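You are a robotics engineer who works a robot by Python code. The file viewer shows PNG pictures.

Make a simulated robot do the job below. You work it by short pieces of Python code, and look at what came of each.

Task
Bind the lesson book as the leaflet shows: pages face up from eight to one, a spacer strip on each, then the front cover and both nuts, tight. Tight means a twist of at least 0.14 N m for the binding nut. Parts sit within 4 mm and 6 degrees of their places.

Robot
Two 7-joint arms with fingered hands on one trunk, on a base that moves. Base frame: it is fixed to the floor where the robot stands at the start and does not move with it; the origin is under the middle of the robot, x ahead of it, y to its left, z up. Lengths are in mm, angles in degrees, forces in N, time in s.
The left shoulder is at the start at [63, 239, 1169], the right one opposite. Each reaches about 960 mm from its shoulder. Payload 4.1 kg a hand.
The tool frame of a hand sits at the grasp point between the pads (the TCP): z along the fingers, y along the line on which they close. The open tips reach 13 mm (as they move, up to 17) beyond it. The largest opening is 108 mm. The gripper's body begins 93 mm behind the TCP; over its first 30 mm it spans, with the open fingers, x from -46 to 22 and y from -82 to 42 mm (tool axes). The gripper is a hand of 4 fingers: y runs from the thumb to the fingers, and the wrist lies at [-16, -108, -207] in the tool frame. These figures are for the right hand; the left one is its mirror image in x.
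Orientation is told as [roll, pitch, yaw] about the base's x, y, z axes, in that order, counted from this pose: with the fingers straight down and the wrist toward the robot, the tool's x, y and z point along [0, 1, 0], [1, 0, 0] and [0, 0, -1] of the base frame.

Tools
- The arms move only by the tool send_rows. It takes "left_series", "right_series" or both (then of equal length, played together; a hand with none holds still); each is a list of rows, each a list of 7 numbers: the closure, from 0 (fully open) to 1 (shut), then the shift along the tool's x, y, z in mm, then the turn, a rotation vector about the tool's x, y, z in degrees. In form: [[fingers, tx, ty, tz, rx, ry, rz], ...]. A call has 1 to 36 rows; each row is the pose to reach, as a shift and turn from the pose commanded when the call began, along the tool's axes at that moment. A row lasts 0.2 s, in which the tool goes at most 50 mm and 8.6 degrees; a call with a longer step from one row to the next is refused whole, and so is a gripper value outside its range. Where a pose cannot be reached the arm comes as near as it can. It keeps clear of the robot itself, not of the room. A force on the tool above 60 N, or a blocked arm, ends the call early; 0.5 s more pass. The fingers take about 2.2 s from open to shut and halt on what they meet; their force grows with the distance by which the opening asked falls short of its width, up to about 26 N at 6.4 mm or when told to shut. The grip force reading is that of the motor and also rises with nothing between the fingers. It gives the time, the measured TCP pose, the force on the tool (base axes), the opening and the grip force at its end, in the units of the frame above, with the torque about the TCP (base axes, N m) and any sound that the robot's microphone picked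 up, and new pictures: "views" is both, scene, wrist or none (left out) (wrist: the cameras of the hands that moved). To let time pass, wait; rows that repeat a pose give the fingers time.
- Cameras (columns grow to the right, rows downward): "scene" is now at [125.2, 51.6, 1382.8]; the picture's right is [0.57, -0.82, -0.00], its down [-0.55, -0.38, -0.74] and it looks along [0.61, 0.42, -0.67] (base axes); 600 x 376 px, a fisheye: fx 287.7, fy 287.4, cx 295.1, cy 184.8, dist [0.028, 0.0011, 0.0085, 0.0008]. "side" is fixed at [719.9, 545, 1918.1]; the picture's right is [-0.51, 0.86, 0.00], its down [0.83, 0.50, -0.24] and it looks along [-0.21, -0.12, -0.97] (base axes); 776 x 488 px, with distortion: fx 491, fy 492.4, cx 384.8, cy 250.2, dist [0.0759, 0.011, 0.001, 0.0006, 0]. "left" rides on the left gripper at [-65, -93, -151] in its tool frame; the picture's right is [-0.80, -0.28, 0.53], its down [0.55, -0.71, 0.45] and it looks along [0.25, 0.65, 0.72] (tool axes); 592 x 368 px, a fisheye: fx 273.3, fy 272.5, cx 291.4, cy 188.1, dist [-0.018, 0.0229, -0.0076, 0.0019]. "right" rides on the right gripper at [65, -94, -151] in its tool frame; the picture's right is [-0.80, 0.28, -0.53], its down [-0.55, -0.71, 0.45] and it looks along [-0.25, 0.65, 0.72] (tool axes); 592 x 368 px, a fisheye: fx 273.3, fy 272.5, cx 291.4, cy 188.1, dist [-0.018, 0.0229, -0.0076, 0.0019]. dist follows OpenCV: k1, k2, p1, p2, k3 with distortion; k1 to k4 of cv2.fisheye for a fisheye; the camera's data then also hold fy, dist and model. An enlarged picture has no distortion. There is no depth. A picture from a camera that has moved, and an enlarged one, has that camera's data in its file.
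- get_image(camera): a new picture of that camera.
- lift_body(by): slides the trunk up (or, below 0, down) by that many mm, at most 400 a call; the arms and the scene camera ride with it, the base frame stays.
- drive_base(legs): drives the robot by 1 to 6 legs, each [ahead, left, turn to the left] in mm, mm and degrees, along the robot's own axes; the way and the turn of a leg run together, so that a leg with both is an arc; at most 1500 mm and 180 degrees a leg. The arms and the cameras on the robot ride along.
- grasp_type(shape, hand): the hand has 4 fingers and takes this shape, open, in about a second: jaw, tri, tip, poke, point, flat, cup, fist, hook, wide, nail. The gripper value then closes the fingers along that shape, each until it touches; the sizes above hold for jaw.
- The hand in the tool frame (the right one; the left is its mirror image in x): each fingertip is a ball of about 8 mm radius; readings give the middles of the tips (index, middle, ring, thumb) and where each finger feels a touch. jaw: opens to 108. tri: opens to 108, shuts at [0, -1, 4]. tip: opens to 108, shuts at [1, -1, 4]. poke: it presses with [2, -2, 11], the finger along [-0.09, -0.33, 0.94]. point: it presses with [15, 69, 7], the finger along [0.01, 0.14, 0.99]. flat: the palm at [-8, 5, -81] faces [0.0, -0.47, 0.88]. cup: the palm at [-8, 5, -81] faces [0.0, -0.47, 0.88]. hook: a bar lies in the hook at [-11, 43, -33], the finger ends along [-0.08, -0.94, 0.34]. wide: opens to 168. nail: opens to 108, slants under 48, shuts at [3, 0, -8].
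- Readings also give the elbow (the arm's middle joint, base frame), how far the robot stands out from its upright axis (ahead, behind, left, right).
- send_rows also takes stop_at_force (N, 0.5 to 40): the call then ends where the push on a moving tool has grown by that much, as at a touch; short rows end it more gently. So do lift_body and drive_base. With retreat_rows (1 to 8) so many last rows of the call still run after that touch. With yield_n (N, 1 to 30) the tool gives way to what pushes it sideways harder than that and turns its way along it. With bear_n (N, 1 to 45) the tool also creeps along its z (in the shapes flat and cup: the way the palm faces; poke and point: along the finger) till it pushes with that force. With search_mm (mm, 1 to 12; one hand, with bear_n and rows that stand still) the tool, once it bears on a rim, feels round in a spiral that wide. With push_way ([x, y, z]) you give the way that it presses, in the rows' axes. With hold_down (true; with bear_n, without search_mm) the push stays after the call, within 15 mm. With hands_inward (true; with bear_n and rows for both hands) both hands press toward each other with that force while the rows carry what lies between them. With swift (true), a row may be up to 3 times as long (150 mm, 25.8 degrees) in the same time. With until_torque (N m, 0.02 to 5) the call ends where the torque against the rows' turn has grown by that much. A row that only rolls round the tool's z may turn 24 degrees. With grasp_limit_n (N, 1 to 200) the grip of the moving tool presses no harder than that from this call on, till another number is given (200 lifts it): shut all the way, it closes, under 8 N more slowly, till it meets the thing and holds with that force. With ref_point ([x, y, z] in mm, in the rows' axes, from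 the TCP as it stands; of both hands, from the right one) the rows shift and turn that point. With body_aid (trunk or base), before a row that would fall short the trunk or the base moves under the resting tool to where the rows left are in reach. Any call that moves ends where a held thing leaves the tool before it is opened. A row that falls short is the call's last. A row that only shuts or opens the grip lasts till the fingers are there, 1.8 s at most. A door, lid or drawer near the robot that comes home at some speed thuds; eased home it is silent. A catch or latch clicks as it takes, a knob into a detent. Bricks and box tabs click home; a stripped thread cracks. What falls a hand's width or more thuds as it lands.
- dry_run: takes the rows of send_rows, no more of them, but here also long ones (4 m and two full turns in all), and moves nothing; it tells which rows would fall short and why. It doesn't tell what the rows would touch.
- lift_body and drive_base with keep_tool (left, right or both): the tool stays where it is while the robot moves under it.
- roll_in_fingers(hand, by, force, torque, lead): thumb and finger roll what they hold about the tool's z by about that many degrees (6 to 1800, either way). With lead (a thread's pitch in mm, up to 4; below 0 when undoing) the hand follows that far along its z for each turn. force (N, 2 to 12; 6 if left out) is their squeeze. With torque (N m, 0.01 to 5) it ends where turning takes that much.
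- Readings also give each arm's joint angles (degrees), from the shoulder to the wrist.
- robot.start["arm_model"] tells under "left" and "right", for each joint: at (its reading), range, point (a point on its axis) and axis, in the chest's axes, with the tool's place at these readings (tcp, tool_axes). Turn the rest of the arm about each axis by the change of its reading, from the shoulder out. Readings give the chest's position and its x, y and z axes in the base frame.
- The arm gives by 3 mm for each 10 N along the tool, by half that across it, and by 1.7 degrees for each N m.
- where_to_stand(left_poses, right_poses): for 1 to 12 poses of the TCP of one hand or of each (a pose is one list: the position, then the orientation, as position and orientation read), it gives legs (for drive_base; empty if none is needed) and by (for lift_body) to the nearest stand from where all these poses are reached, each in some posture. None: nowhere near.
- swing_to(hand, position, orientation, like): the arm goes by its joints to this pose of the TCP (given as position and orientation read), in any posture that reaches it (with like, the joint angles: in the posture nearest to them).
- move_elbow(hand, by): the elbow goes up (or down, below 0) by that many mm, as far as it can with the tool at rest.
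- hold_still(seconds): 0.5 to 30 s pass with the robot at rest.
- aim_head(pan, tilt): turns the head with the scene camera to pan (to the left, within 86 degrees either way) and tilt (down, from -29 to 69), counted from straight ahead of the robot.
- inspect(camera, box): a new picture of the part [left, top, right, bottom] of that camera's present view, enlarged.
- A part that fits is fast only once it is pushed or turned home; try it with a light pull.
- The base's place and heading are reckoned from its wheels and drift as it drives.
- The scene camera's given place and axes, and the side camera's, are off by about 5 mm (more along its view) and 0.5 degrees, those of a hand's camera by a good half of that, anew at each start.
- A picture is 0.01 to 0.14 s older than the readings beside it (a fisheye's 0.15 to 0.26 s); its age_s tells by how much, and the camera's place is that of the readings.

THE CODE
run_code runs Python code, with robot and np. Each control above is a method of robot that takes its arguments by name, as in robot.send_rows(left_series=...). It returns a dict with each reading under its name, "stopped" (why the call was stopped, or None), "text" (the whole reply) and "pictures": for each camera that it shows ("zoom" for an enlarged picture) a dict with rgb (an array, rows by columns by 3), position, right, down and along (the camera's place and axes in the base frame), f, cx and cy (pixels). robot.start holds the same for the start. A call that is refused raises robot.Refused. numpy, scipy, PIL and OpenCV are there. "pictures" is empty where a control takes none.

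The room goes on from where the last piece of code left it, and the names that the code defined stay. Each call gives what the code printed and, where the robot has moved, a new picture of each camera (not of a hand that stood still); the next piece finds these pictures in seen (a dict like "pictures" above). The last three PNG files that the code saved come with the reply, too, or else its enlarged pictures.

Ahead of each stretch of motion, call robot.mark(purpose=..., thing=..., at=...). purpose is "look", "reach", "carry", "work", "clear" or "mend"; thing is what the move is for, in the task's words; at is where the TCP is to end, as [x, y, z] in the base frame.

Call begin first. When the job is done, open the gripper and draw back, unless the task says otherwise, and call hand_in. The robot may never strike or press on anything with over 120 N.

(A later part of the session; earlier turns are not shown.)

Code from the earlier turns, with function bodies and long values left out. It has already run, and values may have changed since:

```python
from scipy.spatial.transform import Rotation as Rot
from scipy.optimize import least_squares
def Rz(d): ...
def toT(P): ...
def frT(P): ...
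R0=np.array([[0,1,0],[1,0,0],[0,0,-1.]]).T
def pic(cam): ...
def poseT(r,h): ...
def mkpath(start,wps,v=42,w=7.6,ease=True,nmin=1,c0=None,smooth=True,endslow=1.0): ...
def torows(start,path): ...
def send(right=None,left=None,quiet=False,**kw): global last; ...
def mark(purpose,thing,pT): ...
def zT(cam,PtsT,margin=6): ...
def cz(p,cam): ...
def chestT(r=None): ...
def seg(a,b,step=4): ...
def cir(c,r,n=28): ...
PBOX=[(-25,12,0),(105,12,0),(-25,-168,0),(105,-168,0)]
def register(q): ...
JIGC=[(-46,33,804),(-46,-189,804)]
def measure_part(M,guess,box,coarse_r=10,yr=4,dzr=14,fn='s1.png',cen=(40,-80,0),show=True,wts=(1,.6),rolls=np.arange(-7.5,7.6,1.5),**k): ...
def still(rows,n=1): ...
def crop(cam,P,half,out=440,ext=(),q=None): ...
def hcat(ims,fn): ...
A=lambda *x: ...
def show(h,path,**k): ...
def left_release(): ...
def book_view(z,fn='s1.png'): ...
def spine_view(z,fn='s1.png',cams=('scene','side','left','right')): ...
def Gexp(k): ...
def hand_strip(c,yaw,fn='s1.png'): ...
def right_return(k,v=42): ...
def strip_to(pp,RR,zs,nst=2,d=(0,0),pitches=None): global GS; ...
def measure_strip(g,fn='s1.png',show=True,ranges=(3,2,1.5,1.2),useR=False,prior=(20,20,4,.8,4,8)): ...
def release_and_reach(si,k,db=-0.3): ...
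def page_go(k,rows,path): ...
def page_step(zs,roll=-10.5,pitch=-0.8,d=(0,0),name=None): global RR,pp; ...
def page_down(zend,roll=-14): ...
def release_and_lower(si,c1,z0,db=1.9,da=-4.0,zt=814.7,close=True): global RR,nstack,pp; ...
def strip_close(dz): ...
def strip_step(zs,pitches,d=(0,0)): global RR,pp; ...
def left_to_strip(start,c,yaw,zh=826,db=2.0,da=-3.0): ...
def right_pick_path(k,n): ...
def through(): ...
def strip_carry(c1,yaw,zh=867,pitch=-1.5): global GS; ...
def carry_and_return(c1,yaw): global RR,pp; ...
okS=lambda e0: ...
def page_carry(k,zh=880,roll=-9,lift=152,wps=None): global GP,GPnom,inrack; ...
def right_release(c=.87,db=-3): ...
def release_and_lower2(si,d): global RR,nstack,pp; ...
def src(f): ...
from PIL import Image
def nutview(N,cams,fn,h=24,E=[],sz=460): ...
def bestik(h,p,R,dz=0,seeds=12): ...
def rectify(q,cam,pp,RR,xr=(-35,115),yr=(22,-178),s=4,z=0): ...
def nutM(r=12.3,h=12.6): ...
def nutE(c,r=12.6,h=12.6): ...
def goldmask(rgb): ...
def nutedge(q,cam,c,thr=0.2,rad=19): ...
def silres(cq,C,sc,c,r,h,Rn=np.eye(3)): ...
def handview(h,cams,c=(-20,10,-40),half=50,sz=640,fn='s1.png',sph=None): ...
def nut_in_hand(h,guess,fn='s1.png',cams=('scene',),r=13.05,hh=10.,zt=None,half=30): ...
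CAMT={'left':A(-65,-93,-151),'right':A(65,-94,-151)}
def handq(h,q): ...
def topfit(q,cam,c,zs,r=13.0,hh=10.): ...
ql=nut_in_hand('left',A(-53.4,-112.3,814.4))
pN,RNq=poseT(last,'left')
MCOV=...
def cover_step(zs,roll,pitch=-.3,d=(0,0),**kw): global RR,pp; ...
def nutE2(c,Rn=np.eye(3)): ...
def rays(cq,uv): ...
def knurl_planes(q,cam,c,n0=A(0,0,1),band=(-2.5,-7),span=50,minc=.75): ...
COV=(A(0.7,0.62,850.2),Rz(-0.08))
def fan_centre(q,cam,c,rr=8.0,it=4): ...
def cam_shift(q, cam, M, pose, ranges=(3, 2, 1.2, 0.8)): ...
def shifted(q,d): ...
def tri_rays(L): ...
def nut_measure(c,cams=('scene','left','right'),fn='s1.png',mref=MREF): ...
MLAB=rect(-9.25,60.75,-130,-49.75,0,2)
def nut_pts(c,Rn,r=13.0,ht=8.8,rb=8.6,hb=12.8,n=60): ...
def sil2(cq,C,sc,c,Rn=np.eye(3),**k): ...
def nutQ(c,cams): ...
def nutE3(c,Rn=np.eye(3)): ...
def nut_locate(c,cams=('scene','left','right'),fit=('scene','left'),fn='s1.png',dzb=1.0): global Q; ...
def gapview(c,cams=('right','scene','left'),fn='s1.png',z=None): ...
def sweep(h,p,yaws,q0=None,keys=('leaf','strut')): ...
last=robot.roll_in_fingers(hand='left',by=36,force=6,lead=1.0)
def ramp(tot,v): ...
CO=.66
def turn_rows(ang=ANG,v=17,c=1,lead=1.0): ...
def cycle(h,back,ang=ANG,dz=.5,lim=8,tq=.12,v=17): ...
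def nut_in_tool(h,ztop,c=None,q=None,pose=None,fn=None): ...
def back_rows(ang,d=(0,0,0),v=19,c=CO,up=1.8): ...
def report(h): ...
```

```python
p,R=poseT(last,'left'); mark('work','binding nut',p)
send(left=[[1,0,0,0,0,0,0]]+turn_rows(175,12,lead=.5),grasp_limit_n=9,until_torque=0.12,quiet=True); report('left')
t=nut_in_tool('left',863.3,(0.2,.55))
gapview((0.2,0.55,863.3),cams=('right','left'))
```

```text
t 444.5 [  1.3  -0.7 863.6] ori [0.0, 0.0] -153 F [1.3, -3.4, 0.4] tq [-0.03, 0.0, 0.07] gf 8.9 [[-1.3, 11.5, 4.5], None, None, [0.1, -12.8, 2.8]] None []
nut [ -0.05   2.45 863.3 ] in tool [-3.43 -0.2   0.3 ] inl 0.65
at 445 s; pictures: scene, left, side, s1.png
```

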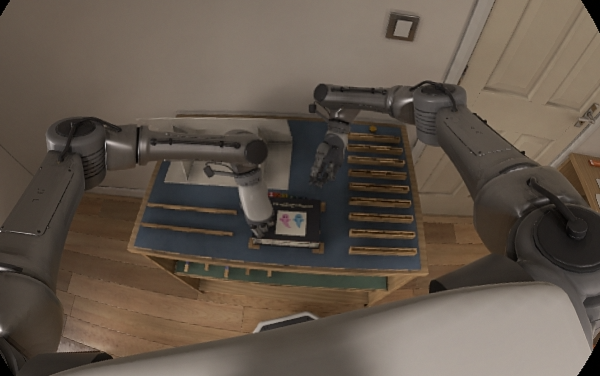

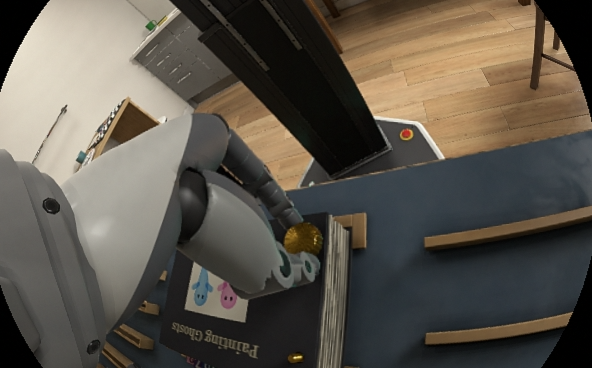

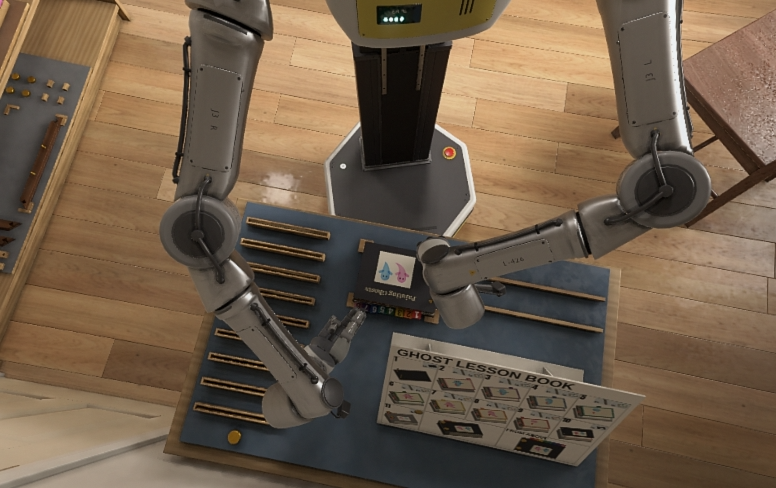

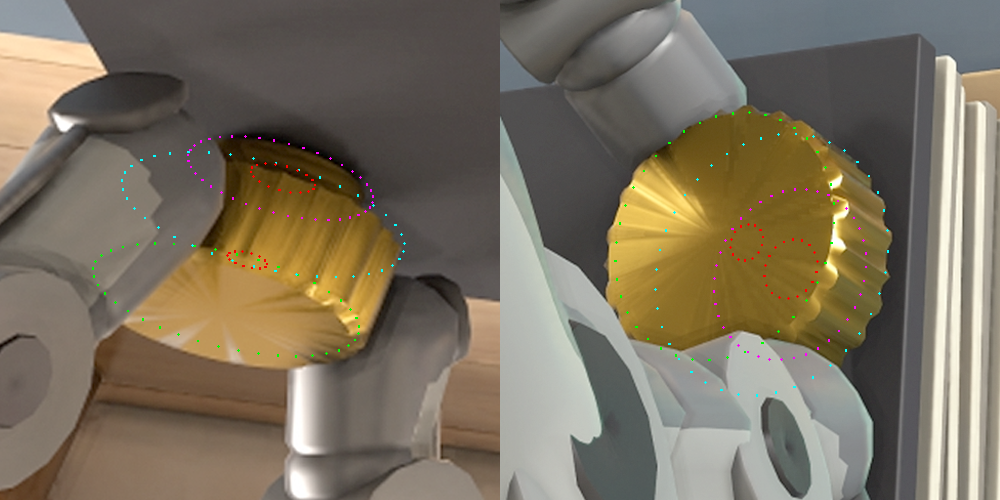

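```python
REF=[1.0,0.3,0]
p,R=poseT(last,'left'); mark('work','binding nut',A(0.2,.55,864.6))
send(left=back_rows(70,(-2.3,-.5,0),v=16,up=1.2),ref_point=REF,quiet=True); report('left')
t=nut_in_tool('left',864.0,(0.2,.55))
def bigview(z,fn='s2.png',c=(0.2,.55),cam='right',half=17):
    q=zT(cam,[A(c[0]+da,c[1]+db,z_) for da in(-15,15) for db in (-15,15) for z_ in (848,866)],1)
    d,n=cam_shift(zT(cam,MLAB[:,:3]@COV[1].T+COV[0],8),cam,MLAB,COV); q=shifted(q,d)
    E=nutE3(A(*c,z))[:3]+[(cir((*c,850.2),8.6,40),(255,0,0))]
    hcat([crop(cam,(*c,856),half,700,E,q),crop(cam,(*c,856),half,700,[],dict(q,rgb=(255*(q['rgb']/255.)**.7).astype(np.uint8)))],fn)
bigview(863.8)
```

```text
t 447.4 [ -0.6   2.9 863.6] ori [0.0, 0.2] -83 F [-0.2, 0.9, 0.8] tq [0.01, -0.01, -0.01] gf 0.1 None None []
nut [ -0.93   1.41 864.  ] in tool [-0.56  1.47 -0.41] inl 0.87
at 447 s; pictures: scene, left, side, s2.png
```

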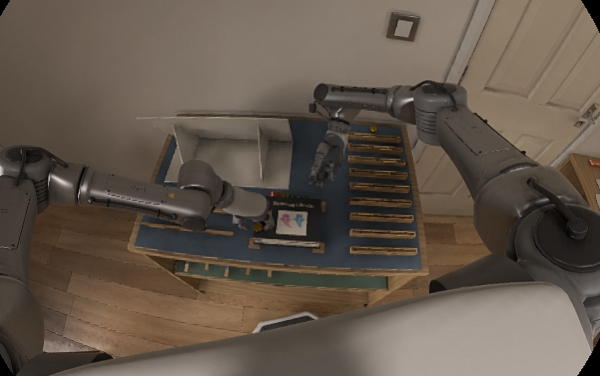

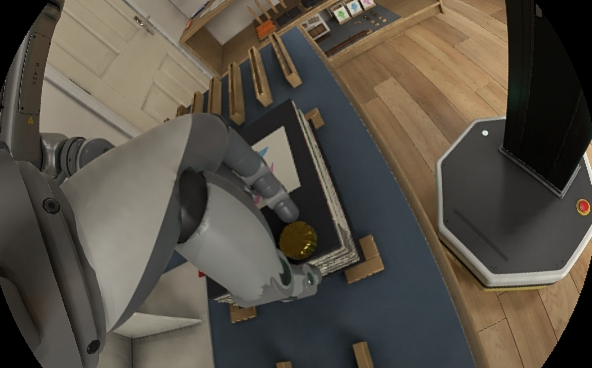

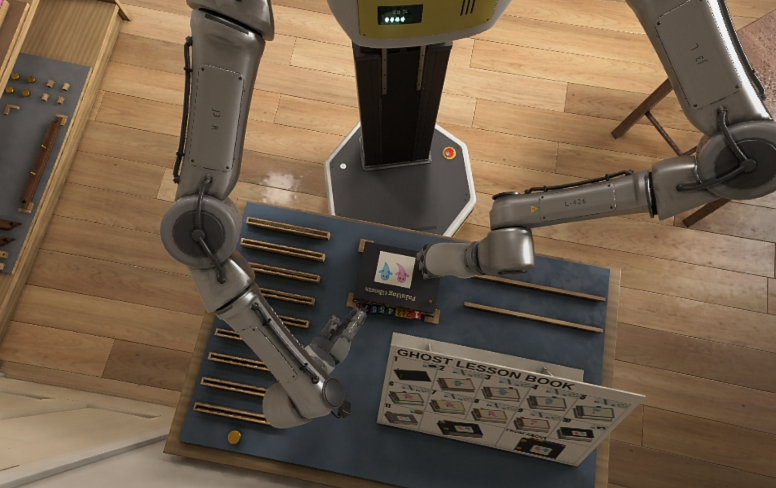

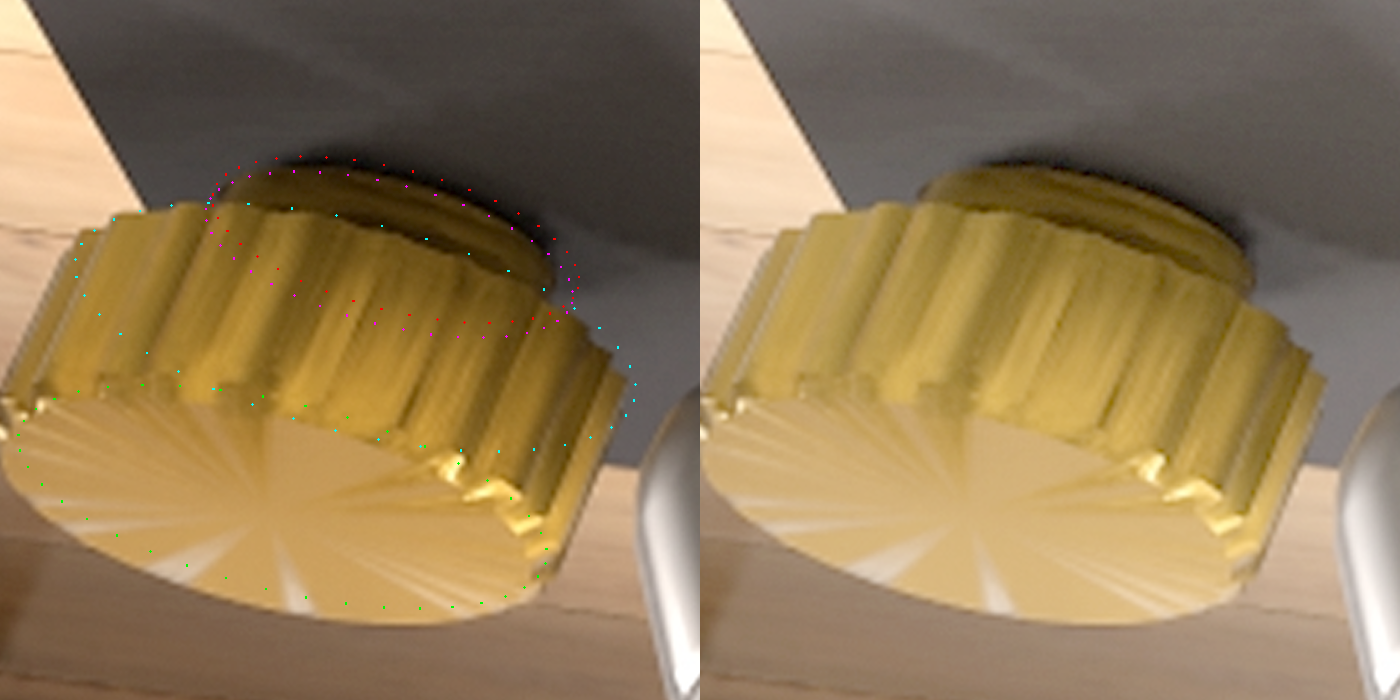

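```python
def knurl_img(h,z=864.5,c=(0.2,.55)):
    return crop('right',(*c,858),17,460,[],zT('right',[A(c[0]+da,c[1]+db,z_) for da in(-15,15) for db in (-15,15) for z_ in (848,866)],1))
K0=knurl_img('left')
p,R=poseT(last,'left'); mark('work','binding nut',p)
send(left=[[1,0,0.4,0,0,0,0]],grasp_limit_n=22,quiet=True); report('left')
send(left=turn_rows(60,5,lead=0),ref_point=REF,until_torque=0.2,quiet=True); report('left'); print([l for l in last['text'].split('\n') if 'torque' in l or 'force' in l])
t=nut_in_tool('left',864.4,(0.2,.55),fn='s2.png')
hcat([K0,knurl_img('left')],'s1.png')
```

```text
t 448.9 [ -1.1   1.3 863.6] ori [0.2, 0.2] -83 F [-1.4, -2.0, -0.4] tq [-0.01, -0.03, -0.08] gf 22.1 [[0.8, 12.8, 4.4], None, None, [2.7, -12.4, 3.2]] None []
t 451.3 [  0.8   2.2 864.4] ori [0.2, -0.2] -114 F [1.8, 2.2, -0.6] tq [0.0, 0.0, 0.2] gf 22.0 [[-1.1, 13.1, 4.5], None, None, [0.8, -12.5, 2.6]] stopped in row 8 (left hand): the torque grew by the amount asked; the commanded pose is now the measured one []
['left_contact_force: [1.8, 2.2, -0.6]', 'left_ft_torque: [0.0, 0.0, 0.2]', 'left_gripper_force: 22.0', 'right_contact_force: [-0.1, 0.0, 0.0]', 'right_ft_torque: [0.01, -0.02, -0.01]', 'right_gripper_force: 0.0', 'stopped in row 8 (left hand): the torque grew by the amount asked; the commanded pose is now the measured one']
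nut [  1.37   1.73 864.4 ] in tool [0.74 0.24 0.  ] inl 0.53
at 451 s; pictures: scene, left, side, s2.png, s1.png
```

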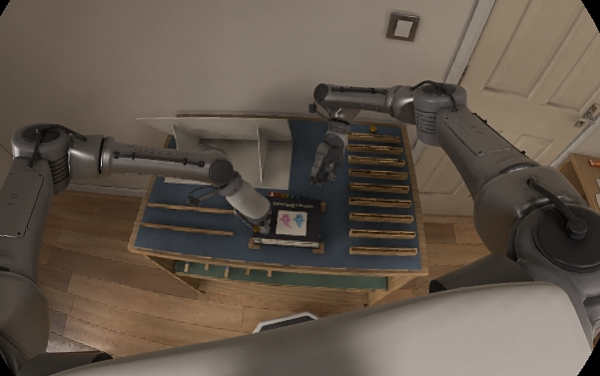

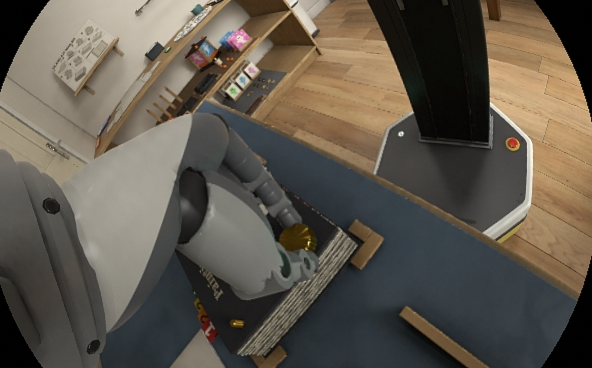

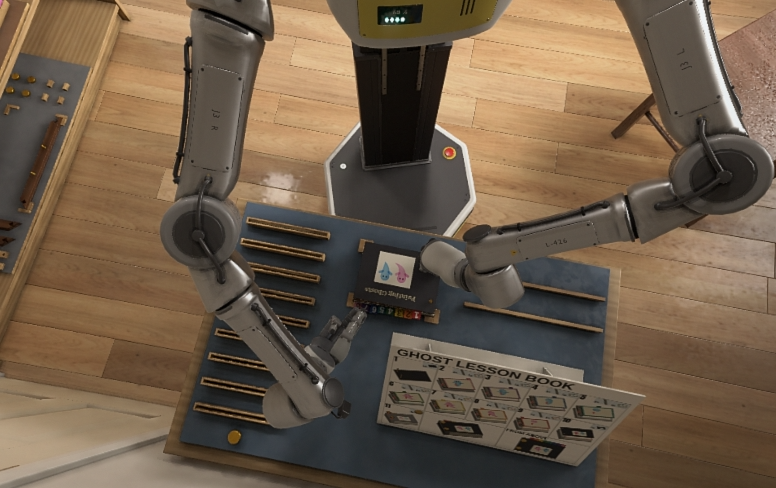

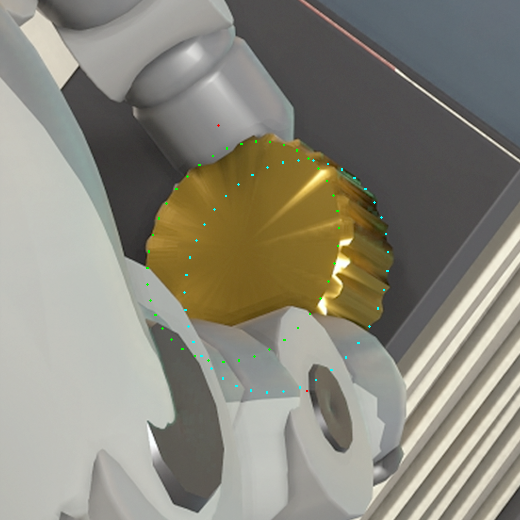

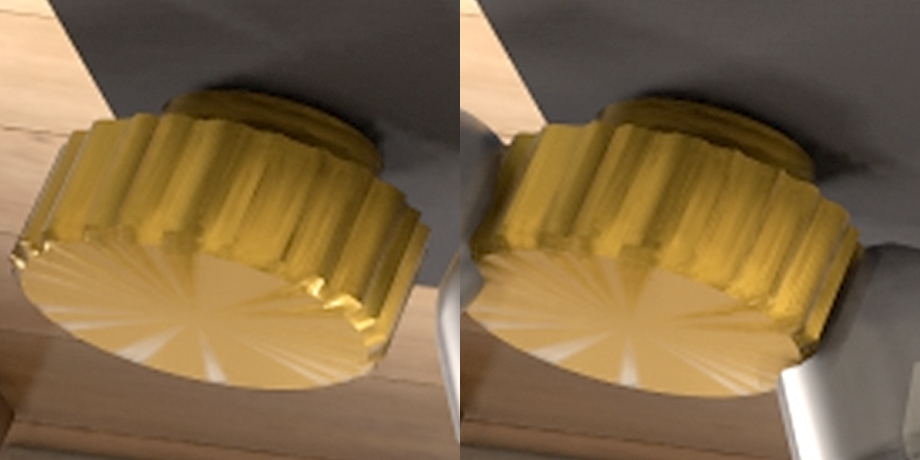

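```python
r=robot.get_image(camera='side'); print([k_ for k_ in r.keys()])
r=robot.dry_run(left_series=[[1,0,0,0,0,0,0]]); print([k_ for k_ in r.keys()])
T_=[]
for i in range(3):
    last=robot.hold_still(seconds=0.5); T_.append(last['left_ft_torque']); 
print(T_,[l for l in last['text'].split('\n') if 'torque' in l or 'mean' in l])
pp,RR=measure_part(MCOV,COV,PBOX,3,1,dzr=3,rolls=np.arange(-1.5,1.6,.75))
```

```text
['stopped', 'text', 'taken', 'pictures']
['stopped', 'text', 'every row is in reach', 'left fingertips at the last pose, as now bent (base frame)', 'pictures']
[[-0.01, 0.02, 0.18], [-0.03, 0.0, 0.16], [-0.02, 0.01, 0.19]] ['left_mean force: [1.69, 1.58, -0.24]', 'left_ft_torque: [-0.02, 0.01, 0.19]', 'right_mean force: [-0.33, 0.33, 0.36]', 'right_ft_torque: [0.01, 0.0, 0.02]']
part [  0.72   0.7  849.34] [-0.28  0.21 -0.25] far hole [ 80.71   0.35 849.04] (0.1, 0.68) reg [[0.09, 0.84], [0.47, 0.44]]
at 453 s; pictures: scene, side, s1.png
```

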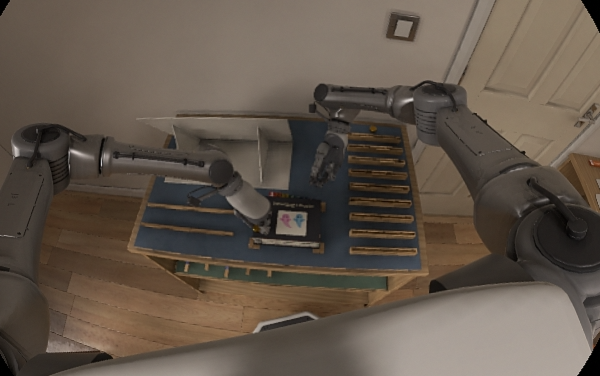

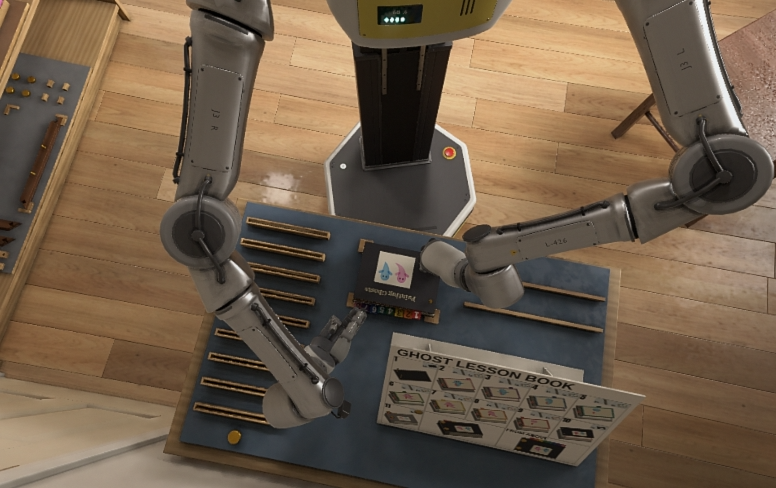

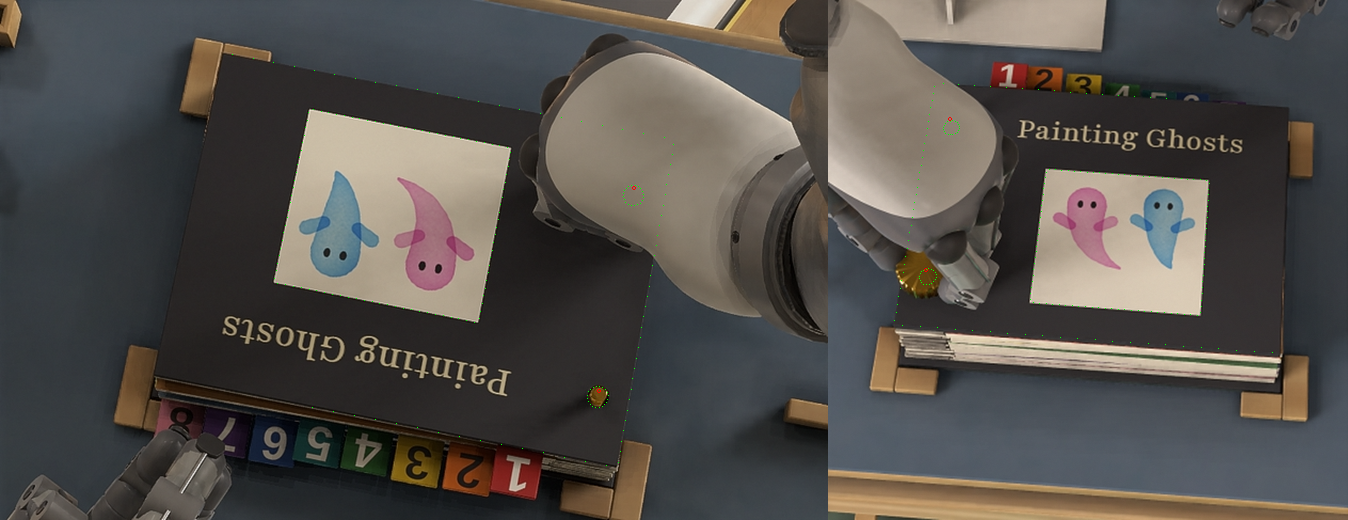

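```python
K0=knurl_img('left'); p,R=poseT(last,'left'); mark('work','binding nut',p)
send(left=[[1,0,0,0,0,0,a_] for a_ in (2,4.5,7,9.5,11)],ref_point=REF,until_torque=0.06,quiet=True); report('left')
hcat([K0,knurl_img('left')],'s1.png')
```

```text
t 454.7 [ -1.2   4.3 863.4] ori [0.4, -0.2] -125 F [-5.5, 1.4, 0.8] tq [-0.03, 0.04, 0.1] gf 21.9 [[-0.1, 12.7, 4.0], None, None, [1.8, -10.6, 2.3]] None []
at 455 s; pictures: scene, left, side, s1.png
```

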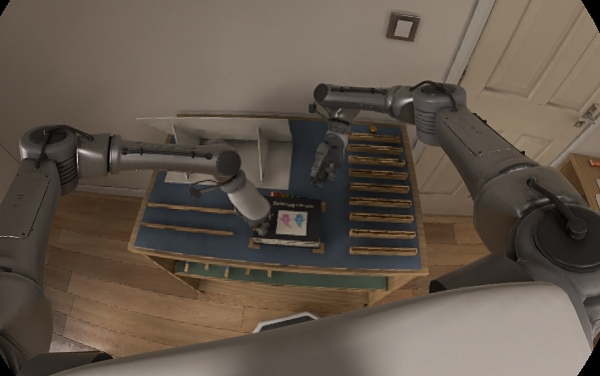

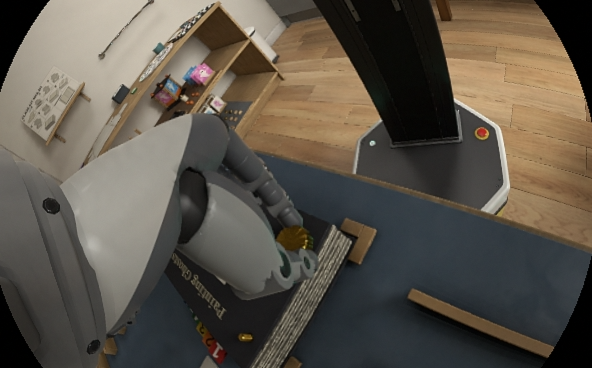

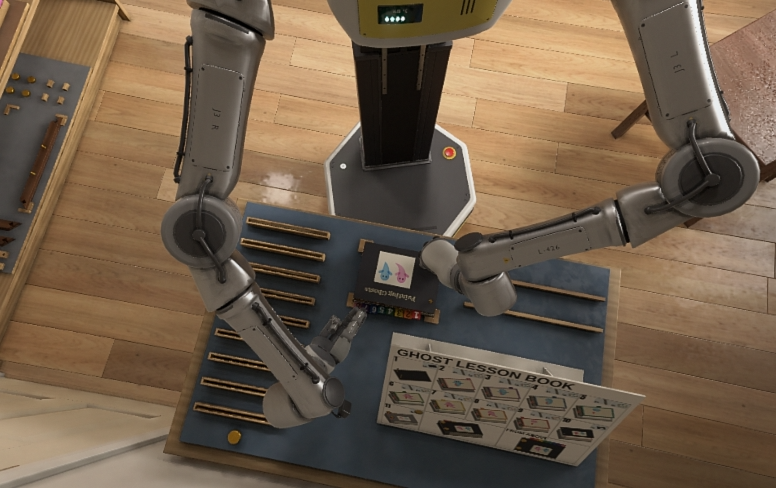

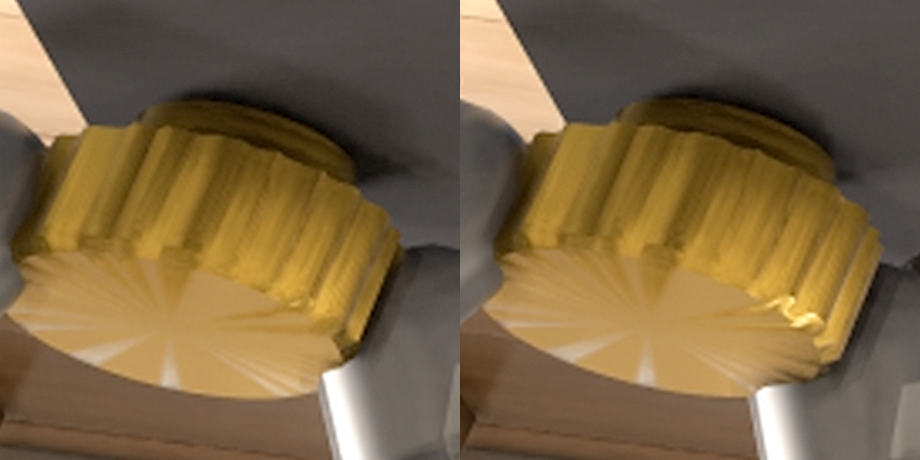

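```python
ch=chestT(); print(ch[0])
for yaw in (45,50,55,60,65):
    for dz in (0,-40,-80):
        print(yaw,dz,bestik('right',A(429.5,-354,815.5),Rz(yaw)@R0,dz,4))
r=robot.where_to_stand(right_poses=[[*frT(A(429.5,-354,815.5)),0,0,19.5+y] for y in (55,)]); print(r['text'][:300])
r=robot.where_to_stand(right_poses=[[*frT(A(429.5,-354,815.5)),0,0,19.5+y] for y in (62,)]); print(r['text'][:300])
q=zT('scene',[A(429.5+da,-354+db,810) for da in(-60,110) for db in (-70,70)],4); qs,reg=register(zT('scene',JIGC,5)); q=dict(q); q['position']=qs['position']
E=[(cir((429.5,-354,815.5),13,40),(0,255,0)),(seg((395.4,-430,820),(395.4,-280,820)),(255,0,0)),(seg((486,-430,801),(486,-280,801)),(0,0,255))]
hcat([crop('scene',(440,-354,810),70,640,E,q),crop('side',(440,-354,810),70,640,E,zT('side',[A(440+da,-354+db,810) for da in(-70,70) for db in (-70,70)],4))],'s1.png')
```

```text
[-414.44 -146.66 1371.8 ]
45 0 (np.float64(0.0), -30, [44.0, 36.0, -33.0, 32.0, 84.0, -43.0, -49.0])
45 -40 (np.float64(0.0), -47, [41.0, 44.0, -40.0, 49.0, 82.0, -42.0, -34.0])
45 -80 (np.float64(0.0), -57, [42.0, 51.0, -47.0, 59.0, 84.0, -41.0, -25.0])
50 0 (np.float64(6.2), -27, [46.0, 36.0, -33.0, 29.0, 89.0, -45.0, -57.0])
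50 -40 (np.float64(0.0), -42, [42.0, 42.0, -35.0, 44.0, 84.0, -47.0, -45.0])
50 -80 (np.float64(0.0), -53, [42.0, 49.0, -42.0, 55.0, 86.0, -46.0, -35.0])
55 0 (np.float64(19.3), -16, [50.0, 33.0, -30.0, 18.0, 92.0, -50.0, -70.0])
55 -40 (np.float64(0.0), -34, [45.0, 39.0, -30.0, 36.0, 86.0, -52.0, -56.0])
55 -80 (np.float64(0.0), -48, [43.0, 45.0, -35.0, 50.0, 86.0, -52.0, -45.0])
60 0 (np.float64(27.5), -17, [50.0, 33.0, -29.0, 19.0, 92.0, -54.0, -75.0])
60 -40 (np.float64(2.1), -16, [53.0, 35.0, -28.0, 18.0, 90.0, -56.0, -73.0])
60 -80 (np.float64(0.0), -42, [45.0, 43.0, -31.0, 44.0, 87.0, -56.0, -55.0])
65 0 (np.float64(39.3), -16, [50.0, 33.0, -28.0, 18.0, 92.0, -57.0, -80.0])
65 -40 (np.float64(15.6), -24, [50.0, 37.0, -29.0, 26.0, 90.0, -59.0, -73.0])
65 -80 (np.float64(0.0), -34, [48.0, 41.0, -30.0, 36.0, 89.0, -61.0, -65.0])
legs: [[0.0, -75.0, 0.0], [0.0, 0.0, 15.0]]
by: -300.0
legs: [[0.0, -75.0, 0.0], [0.0, 0.0, 15.0]]
by: -300.0
at 455 s; pictures: scene, side, s1.png
```

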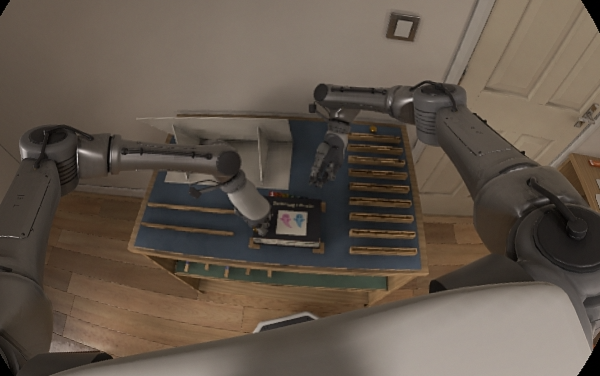

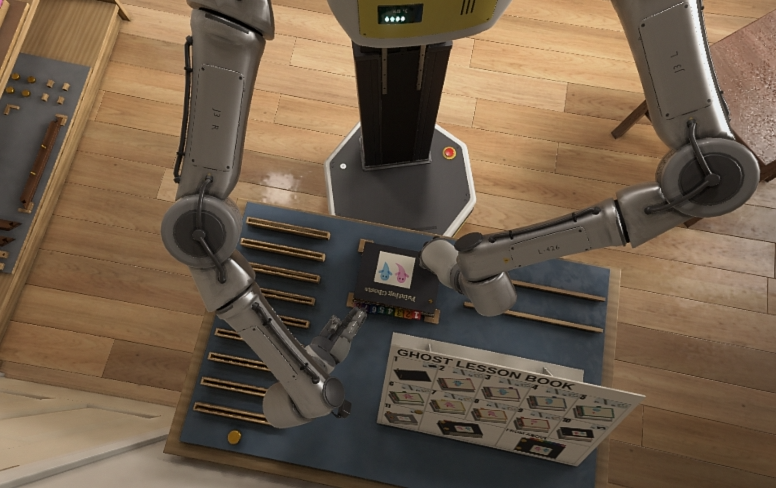

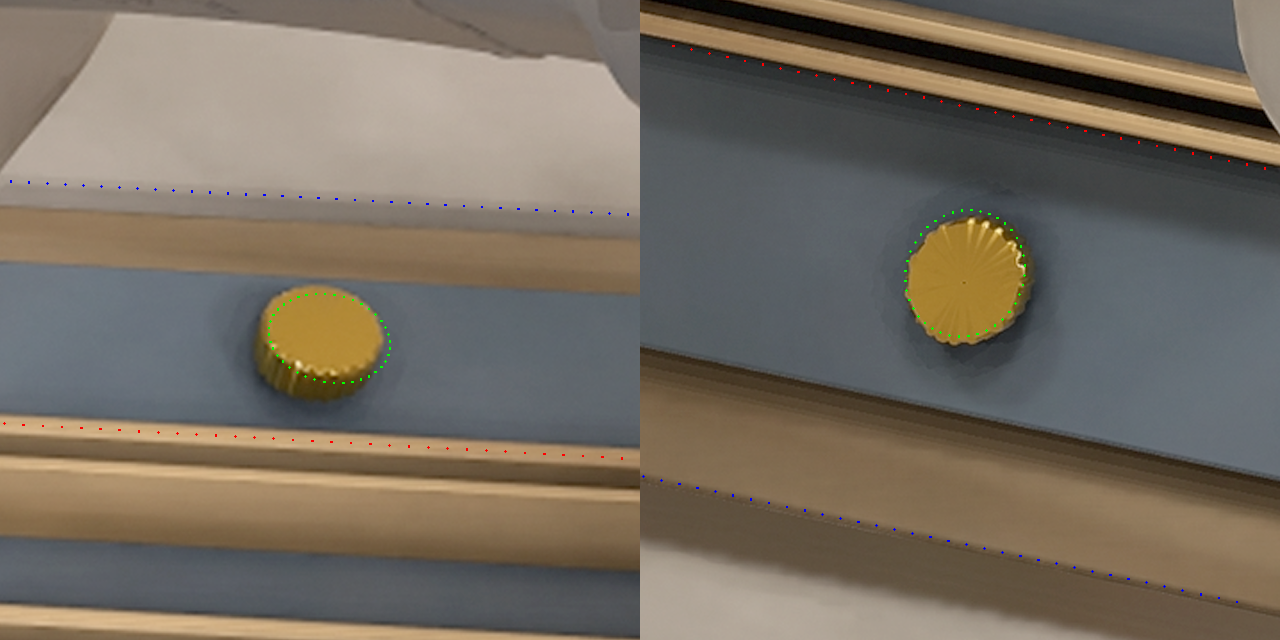

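```python
c=A(470,-470,801)
E=[(seg((486,-492,801),(486,-380,801)),(0,0,255)),(seg((460,-492,801),(460,-380,801)),(255,0,0))]
hcat([crop(cam,c,60,640,E,zT(cam,[c+A(da,db,0) for da in(-70,70) for db in (-70,70)],4)) for cam in ('scene','side')],'s1.png')
r=robot.inspect(camera='scene',box=[340,0,470,135]); Image.fromarray(r['pictures']['zoom']['rgb']).save('s2.png')
r=robot.inspect(camera='side',box=[0,380,330,488]); Image.fromarray(r['pictures']['zoom']['rgb']).save('s3.png')
print(toT(cz(pic('side'),'side')['position']),toT(cz(pic('scene'),'scene')['position']))
```

```text
[ 246.46  -69.78 1920.37] [-294.71 -123.06 1569.04]
at 455 s; pictures: s1.png, s2.png, s3.png
```

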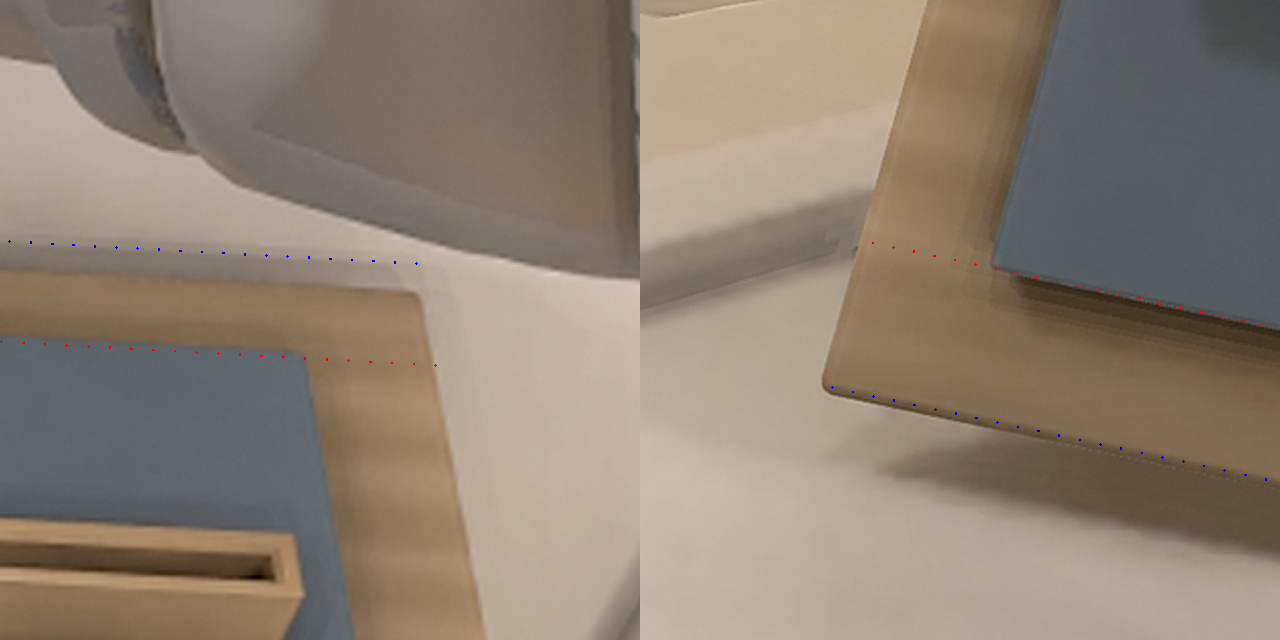

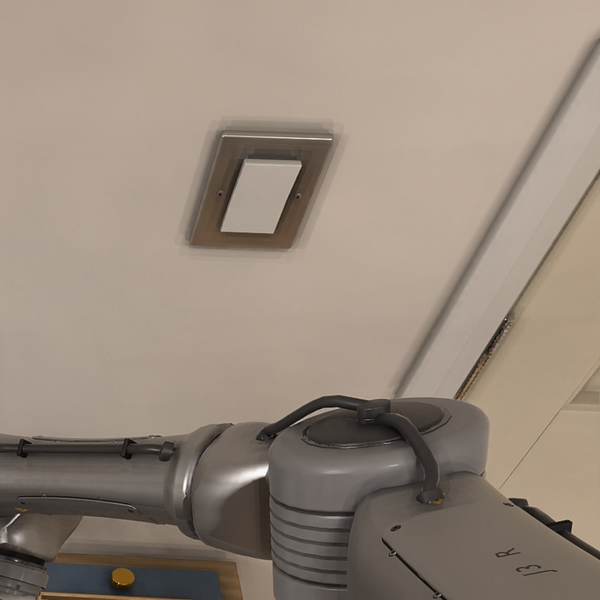

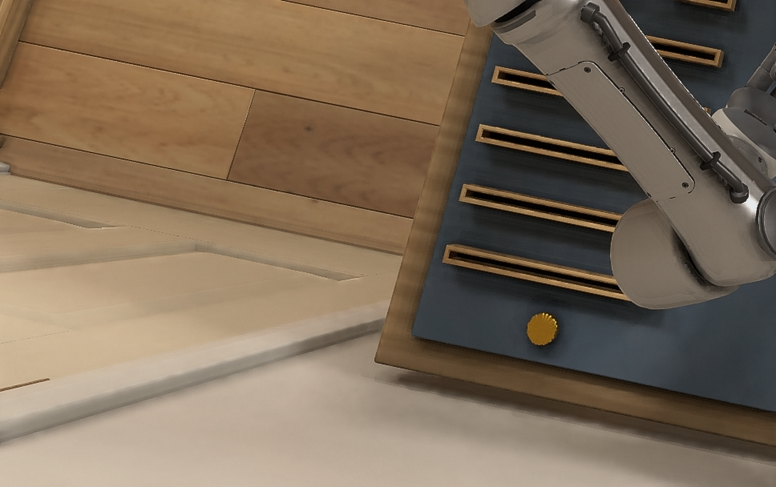

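```python
cq=cz(r['pictures']['zoom'],'side'); o=toT(cq['position'])
for uv in ((15,181),(200,216),(400,253),(5,172)):
    d=rays(cq,np.array([uv],float))[0]; print(uv,(o-d*o[2]/d[2]).round())
inrack=[]
Y2=42; R2=Rz(Y2)@R0; N2=A(431,-354,815.5)
sR=poseT(last,'right'); p,R=sR
def slerpR(Ra,Rb,f): return Ra@Rot.from_rotvec(f*Rot.from_matrix(Ra.T@Rb).as_rotvec()).as_matrix()
print(np.degrees(Rot.from_matrix(R.T@R2).magnitude()))
wps=[(A(165,-185,925),slerpR(R,R2,.08),.8),(A(265,-285,945),slerpR(R,R2,.45),.7),(A(390,-345,915),slerpR(R,R2,.88),.66),(A(430,-354,872),R2,.66)]
pathR=mkpath(sR,wps,c0=.85,v=40,w=7.5); show('right',pathR+[(A(431,-354,z),R2,.66) for z in (840,816)])
print(robot.dry_run(right_series=torows(sR,pathR+[(A(431,-354,z),R2,.66) for z in (840,816)]))['text'][:600])
```

```text
(15, 181) [  514. -1408.     0.]
(200, 216) [  509. -1114.    -0.]
(400, 253) [ 503. -801.    0.]
(5, 172) [  504. -1428.     0.]
110.45137468107724
0 [ 150 -156 907] [ 59 37 -81 55 124 -89 67] hand 55 ('stack2', 1) held 99 
1 [ 163 -181 924] [ 59 41 -80 61 120 -88 66] hand 79 ('stack2', 1) held 99 
2 [ 180 -206 931] [ 60 45 -79 64 116 -86 62] hand 82 ('slot5', 6) held 99 
3 [ 198 -227 936] [ 60 48 -78 67 112 -84 58] hand 86 ('slot5', 6) held 99 
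4 [ 215 -245 940] [ 60 50 -77 70 108 -82 54] hand 86 ('wall', 22) held 99 
5 [ 233 -261 943] [ 60 52 -77 72 104 -79 50] hand 84 ('wall', 22) held 99 
6 [ 251 -275 945] [ 60 54 -76 74 100 -76 45] hand 84 ('wall', 22) held 99 
7 [ 269 -288 945] [ 59 56 -75 75 96 -72 41] hand 84 ('wall', 22) held 99 
8 [ 288 -299 944] [ 58 57 -75 76 93 -68 37] hand 84 ('wall', 22) held 99 
9 [ 306 -310 941] [ 57 59 -73 77 89 -64 33] hand 86 ('wall', 15) held 99 
10 [ 325 -320 937] [ 55 59 -72 77 86 -59 28] hand 75 ('wall', 15) held 99 
11 [ 344 -328 932] [ 54 60 -71 76 84 -54 22] hand 65 ('wall', 15) held 99 
12 [ 363 -336 926] [ 52 60 -69 75 82 -48 16] hand 54 ('wall', 11) held 99 
13 [ 383 -343 918] [ 50 59 -68 72 82 -43  9] hand 39 ('wall', 11) held 99 
14 [ 404 -349 904] [ 48 57 -65 67 83 -37 -1] hand 24 ('wall', 11) held 99 
15 [ 421 -352 883] [ 47 54 -63 61 87 -33 -13] hand 12 ('wall', 11) held 99 
16 [ 430 -354 872] [ 46 51 -60 56 90 -33 -22] hand 6 ('wall', 11) held 99 
17 [ 431 -354 840] [ 45 46 -56 47 94 -33 -31] hand 5 ('wall', 11) held 99 
18 [ 431 -354 816] [ 46 41 -52 36 97 -35 -41] hand 2 ('table', 0) held 99 

every row is in reach
right fingertips at the last pose, as now bent (base frame): [[994.0, 356.0, 811.0], [1009.0, 346.0, 812.0], [1015.0, 318.0, 876.0], [986.0, 322.0, 813.0]]
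at 455 s; pictures: scene, side
```

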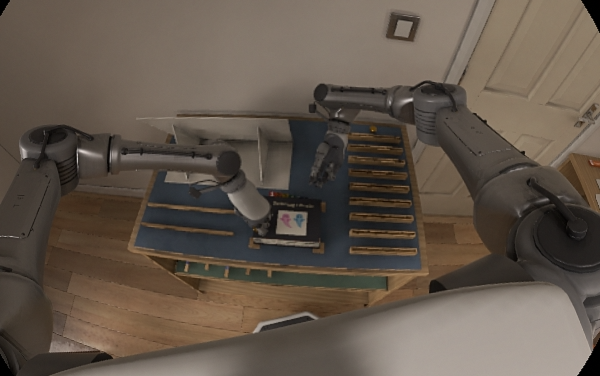

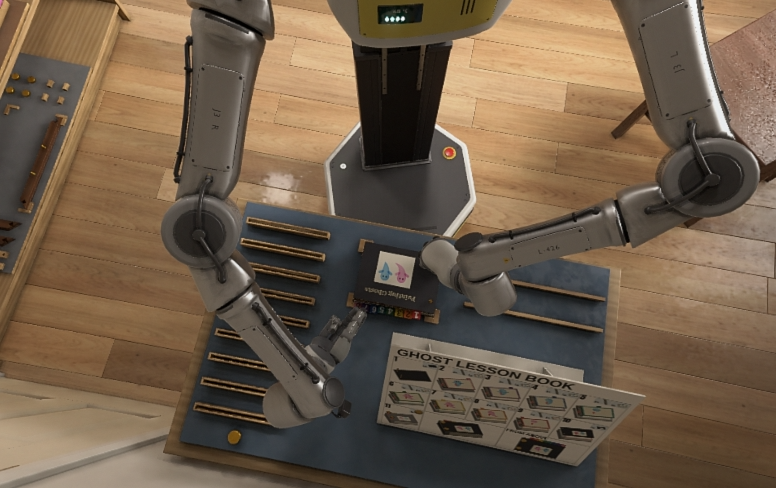

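```python
wps[-1]=(A(427,-354,868),R2,.66); wps[-2]=(A(388,-345,912),slerpR(R,R2,.88),.66)
pathR=mkpath(sR,wps,c0=.85,v=40,w=7.5,endslow=.7)
sL=poseT(last,'left'); pl,Rl=sL
rel=[(pl,Rl,.7),(pl+[0,0,1],Rl,.64),(pl+[0,0,3],Rl,.62),(pl+[0,0,14],Rl,.62)]
pathL=rel+mkpath(rel[-1][:2],[(pl+[0,14,42],Rz(-118)@R0,.6),(A(0,130,925),Rz(-85)@R0,.55),(A(5,250,930),Rz(-48)@R0,.5)],c0=.62,v=36,w=7.5)
show('left',pathL); print(len(pathL),len(pathR))
print(robot.dry_run(left_series=torows(sL,pathL))['text'][:60])
mark('reach','binding nut',pathR[-1][0])
send(left=torows(sL,pathL),right=still(torows(sR,pathR),1))
```

```text
0 [ -1  4 863] [ 68 30 -96 96 110 -51 -82] hand -6 ('posts', 1) held 99 
1 [ -1  4 864] [ 66 31 -94 96 108 -53 -81] hand -5 ('posts', 1) held 99 
2 [ -1  4 866] [ 65 31 -92 97 106 -54 -80] hand -4 ('posts', 1) held 99 
3 [ -1  4 877] [ 64 32 -90 98 105 -56 -78] hand 6 ('posts', 1) held 99 
4 [ -1 11 894] [ 64 34 -88 102 103 -56 -74] hand 22 ('posts', 1) held 99 
5 [ -1 24 908] [ 63 38 -86 105 101 -54 -67] hand 38 ('posts', 1) held 99 
6 [ -1 46 915] [ 61 43 -84 108 99 -52 -62] hand 54 ('posts', 1) held 99 
7 [ -1 73 920] [ 59 47 -83 111 97 -49 -57] hand 75 ('posts', 1) held 99 
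8 [ -0 100 923] [ 57 51 -81 112 95 -47 -52] hand 98 ('stack2', 1) held 99 
9 [ -0 127 925] [ 54 55 -80 113 92 -44 -47] hand 111 ('table', 0) held 99 
10 [ 0 151 926] [ 52 58 -78 114 90 -41 -42] hand 112 ('table', 1) held 99 
11 [ 1 175 928] [ 50 61 -77 115 86 -39 -36] hand 114 ('table', 1) held 99 
12 [ 2 199 929] [ 48 64 -76 116 82 -36 -29] hand 115 ('table', 1) held 99 
13 [ 3 223 930] [ 45 66 -74 116 78 -34 -22] hand 107 ('strut', 11) held 99 
14 [ 4 241 930] [ 43 68 -73 116 74 -33 -16] hand 100 ('strut', 11) held 99 
15 [ 5 250 930] [ 41 68 -71 115 72 -32 -13] hand 99 ('strut', 11) held 99 

16 17
every row is in reach
left fingertips at the last pose, as n
left T [  7.8 247.2 931.8] ori [  0.1   0.2 -47.7] open 52.8 gf 0.1 F [ 0.3 -1.  -1. ] tq [ 0.01 -0.01  0.01] q [  63.   70. -103.  116.   61.  -15.    5.] tips [[0.4, 34.3, 3.2], [9.4, -4.0, -51.2], [27.0, -6.6, -59.4], [2.9, -34.4, 3.4]] {}
right T [ 426.8 -353.8  868.1] ori [ 0.  -0.2 42.1] open 35.8 gf 0.0 F [-0.8 -0.5  0.5] tq [ 0.03 -0.01 -0.02] q [ 49.  53. -69.  57.  99. -27. -23.] tips [[10.4, 25.8, 3.8], [-8.8, 26.6, 4.2], [-26.6, -6.7, -60.3], [-2.1, -26.2, 2.4]] {}
t 460.8 stopped None chest z 1373.6 {}
at 461 s; pictures: scene, right, left, side
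```

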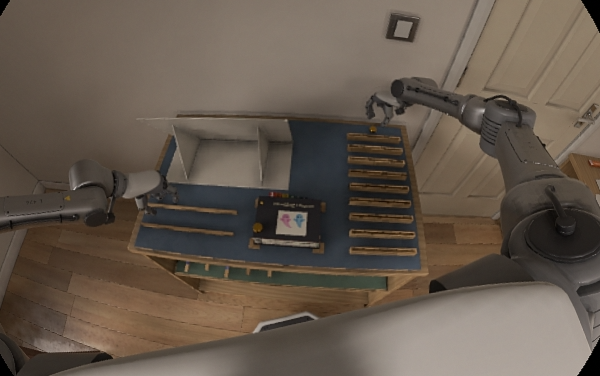

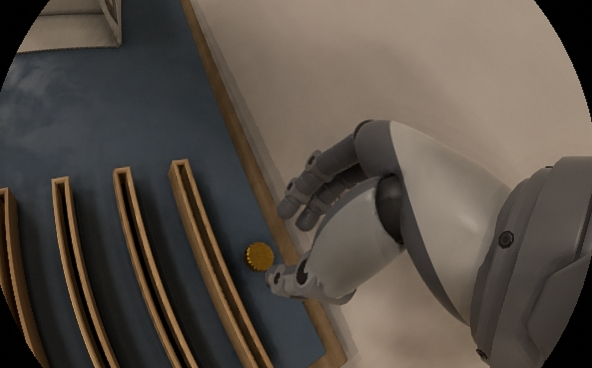

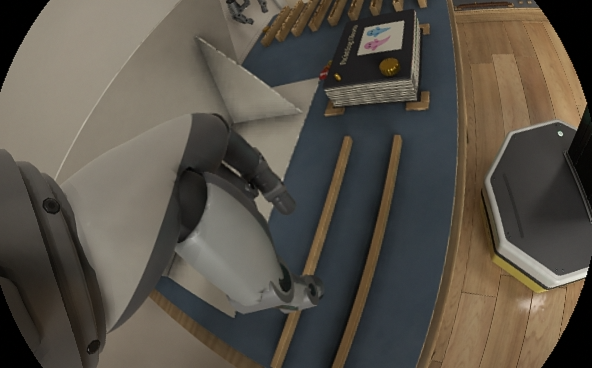

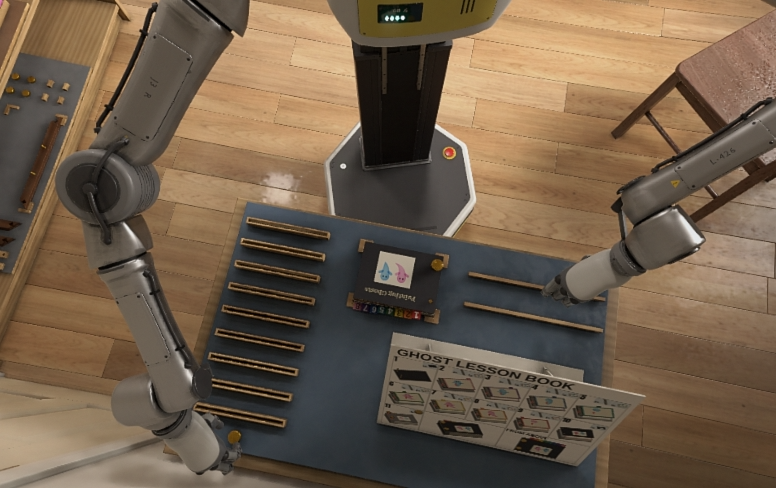

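```python
for z in (814.5,816):
    t=nut_in_tool('right',z,(431,-354),fn='s1.png')
qd=zT('side',[N2+A(da,db,0) for da in(-22,22) for db in (-22,22)],2); d=nutedge(qd,'side',N2-[0,0,4],rad=19)
for z in (814.5,816): print('side',z,least_squares(lambda x:sil2(*d,A(*x,z)),N2[:2],loss='cauchy',f_scale=.3).x.round(2))
p,R=poseT(last,'right'); tips=np.array(last['right_fingertips'])@R.T+p
E=[(np.concatenate([cir(x,8,30) for x in tips[[0,1,3]]]),(255,0,0)),(cir(N2,13,40),(0,255,0)),(seg((495,-450,940),(495,-280,940)),(0,0,255))]
hcat([crop('side',p+[10,0,20],75,640,E,zT('side',[p+A(10+da,db,20) for da in(-75,75) for db in (-75,75)],2)),crop('scene',p+[0,0,-10],75,640,E,zT('scene',[p+A(da,db,dz) for da in(-75,75) for db in (-75,75) for dz in (-60,40)],2))],'s2.png')
```

```text
nut [ 431.46 -352.69  814.5 ] in tool [-2.31  3.98 53.61] inl 0.85
nut [ 430.59 -352.82  816.  ] in tool [-1.82  3.26 52.11] inl 0.79
side 814.5 [ 431.81 -354.24]
side 816 [ 431.56 -353.85]
at 461 s; pictures: s1.png, s2.png
```

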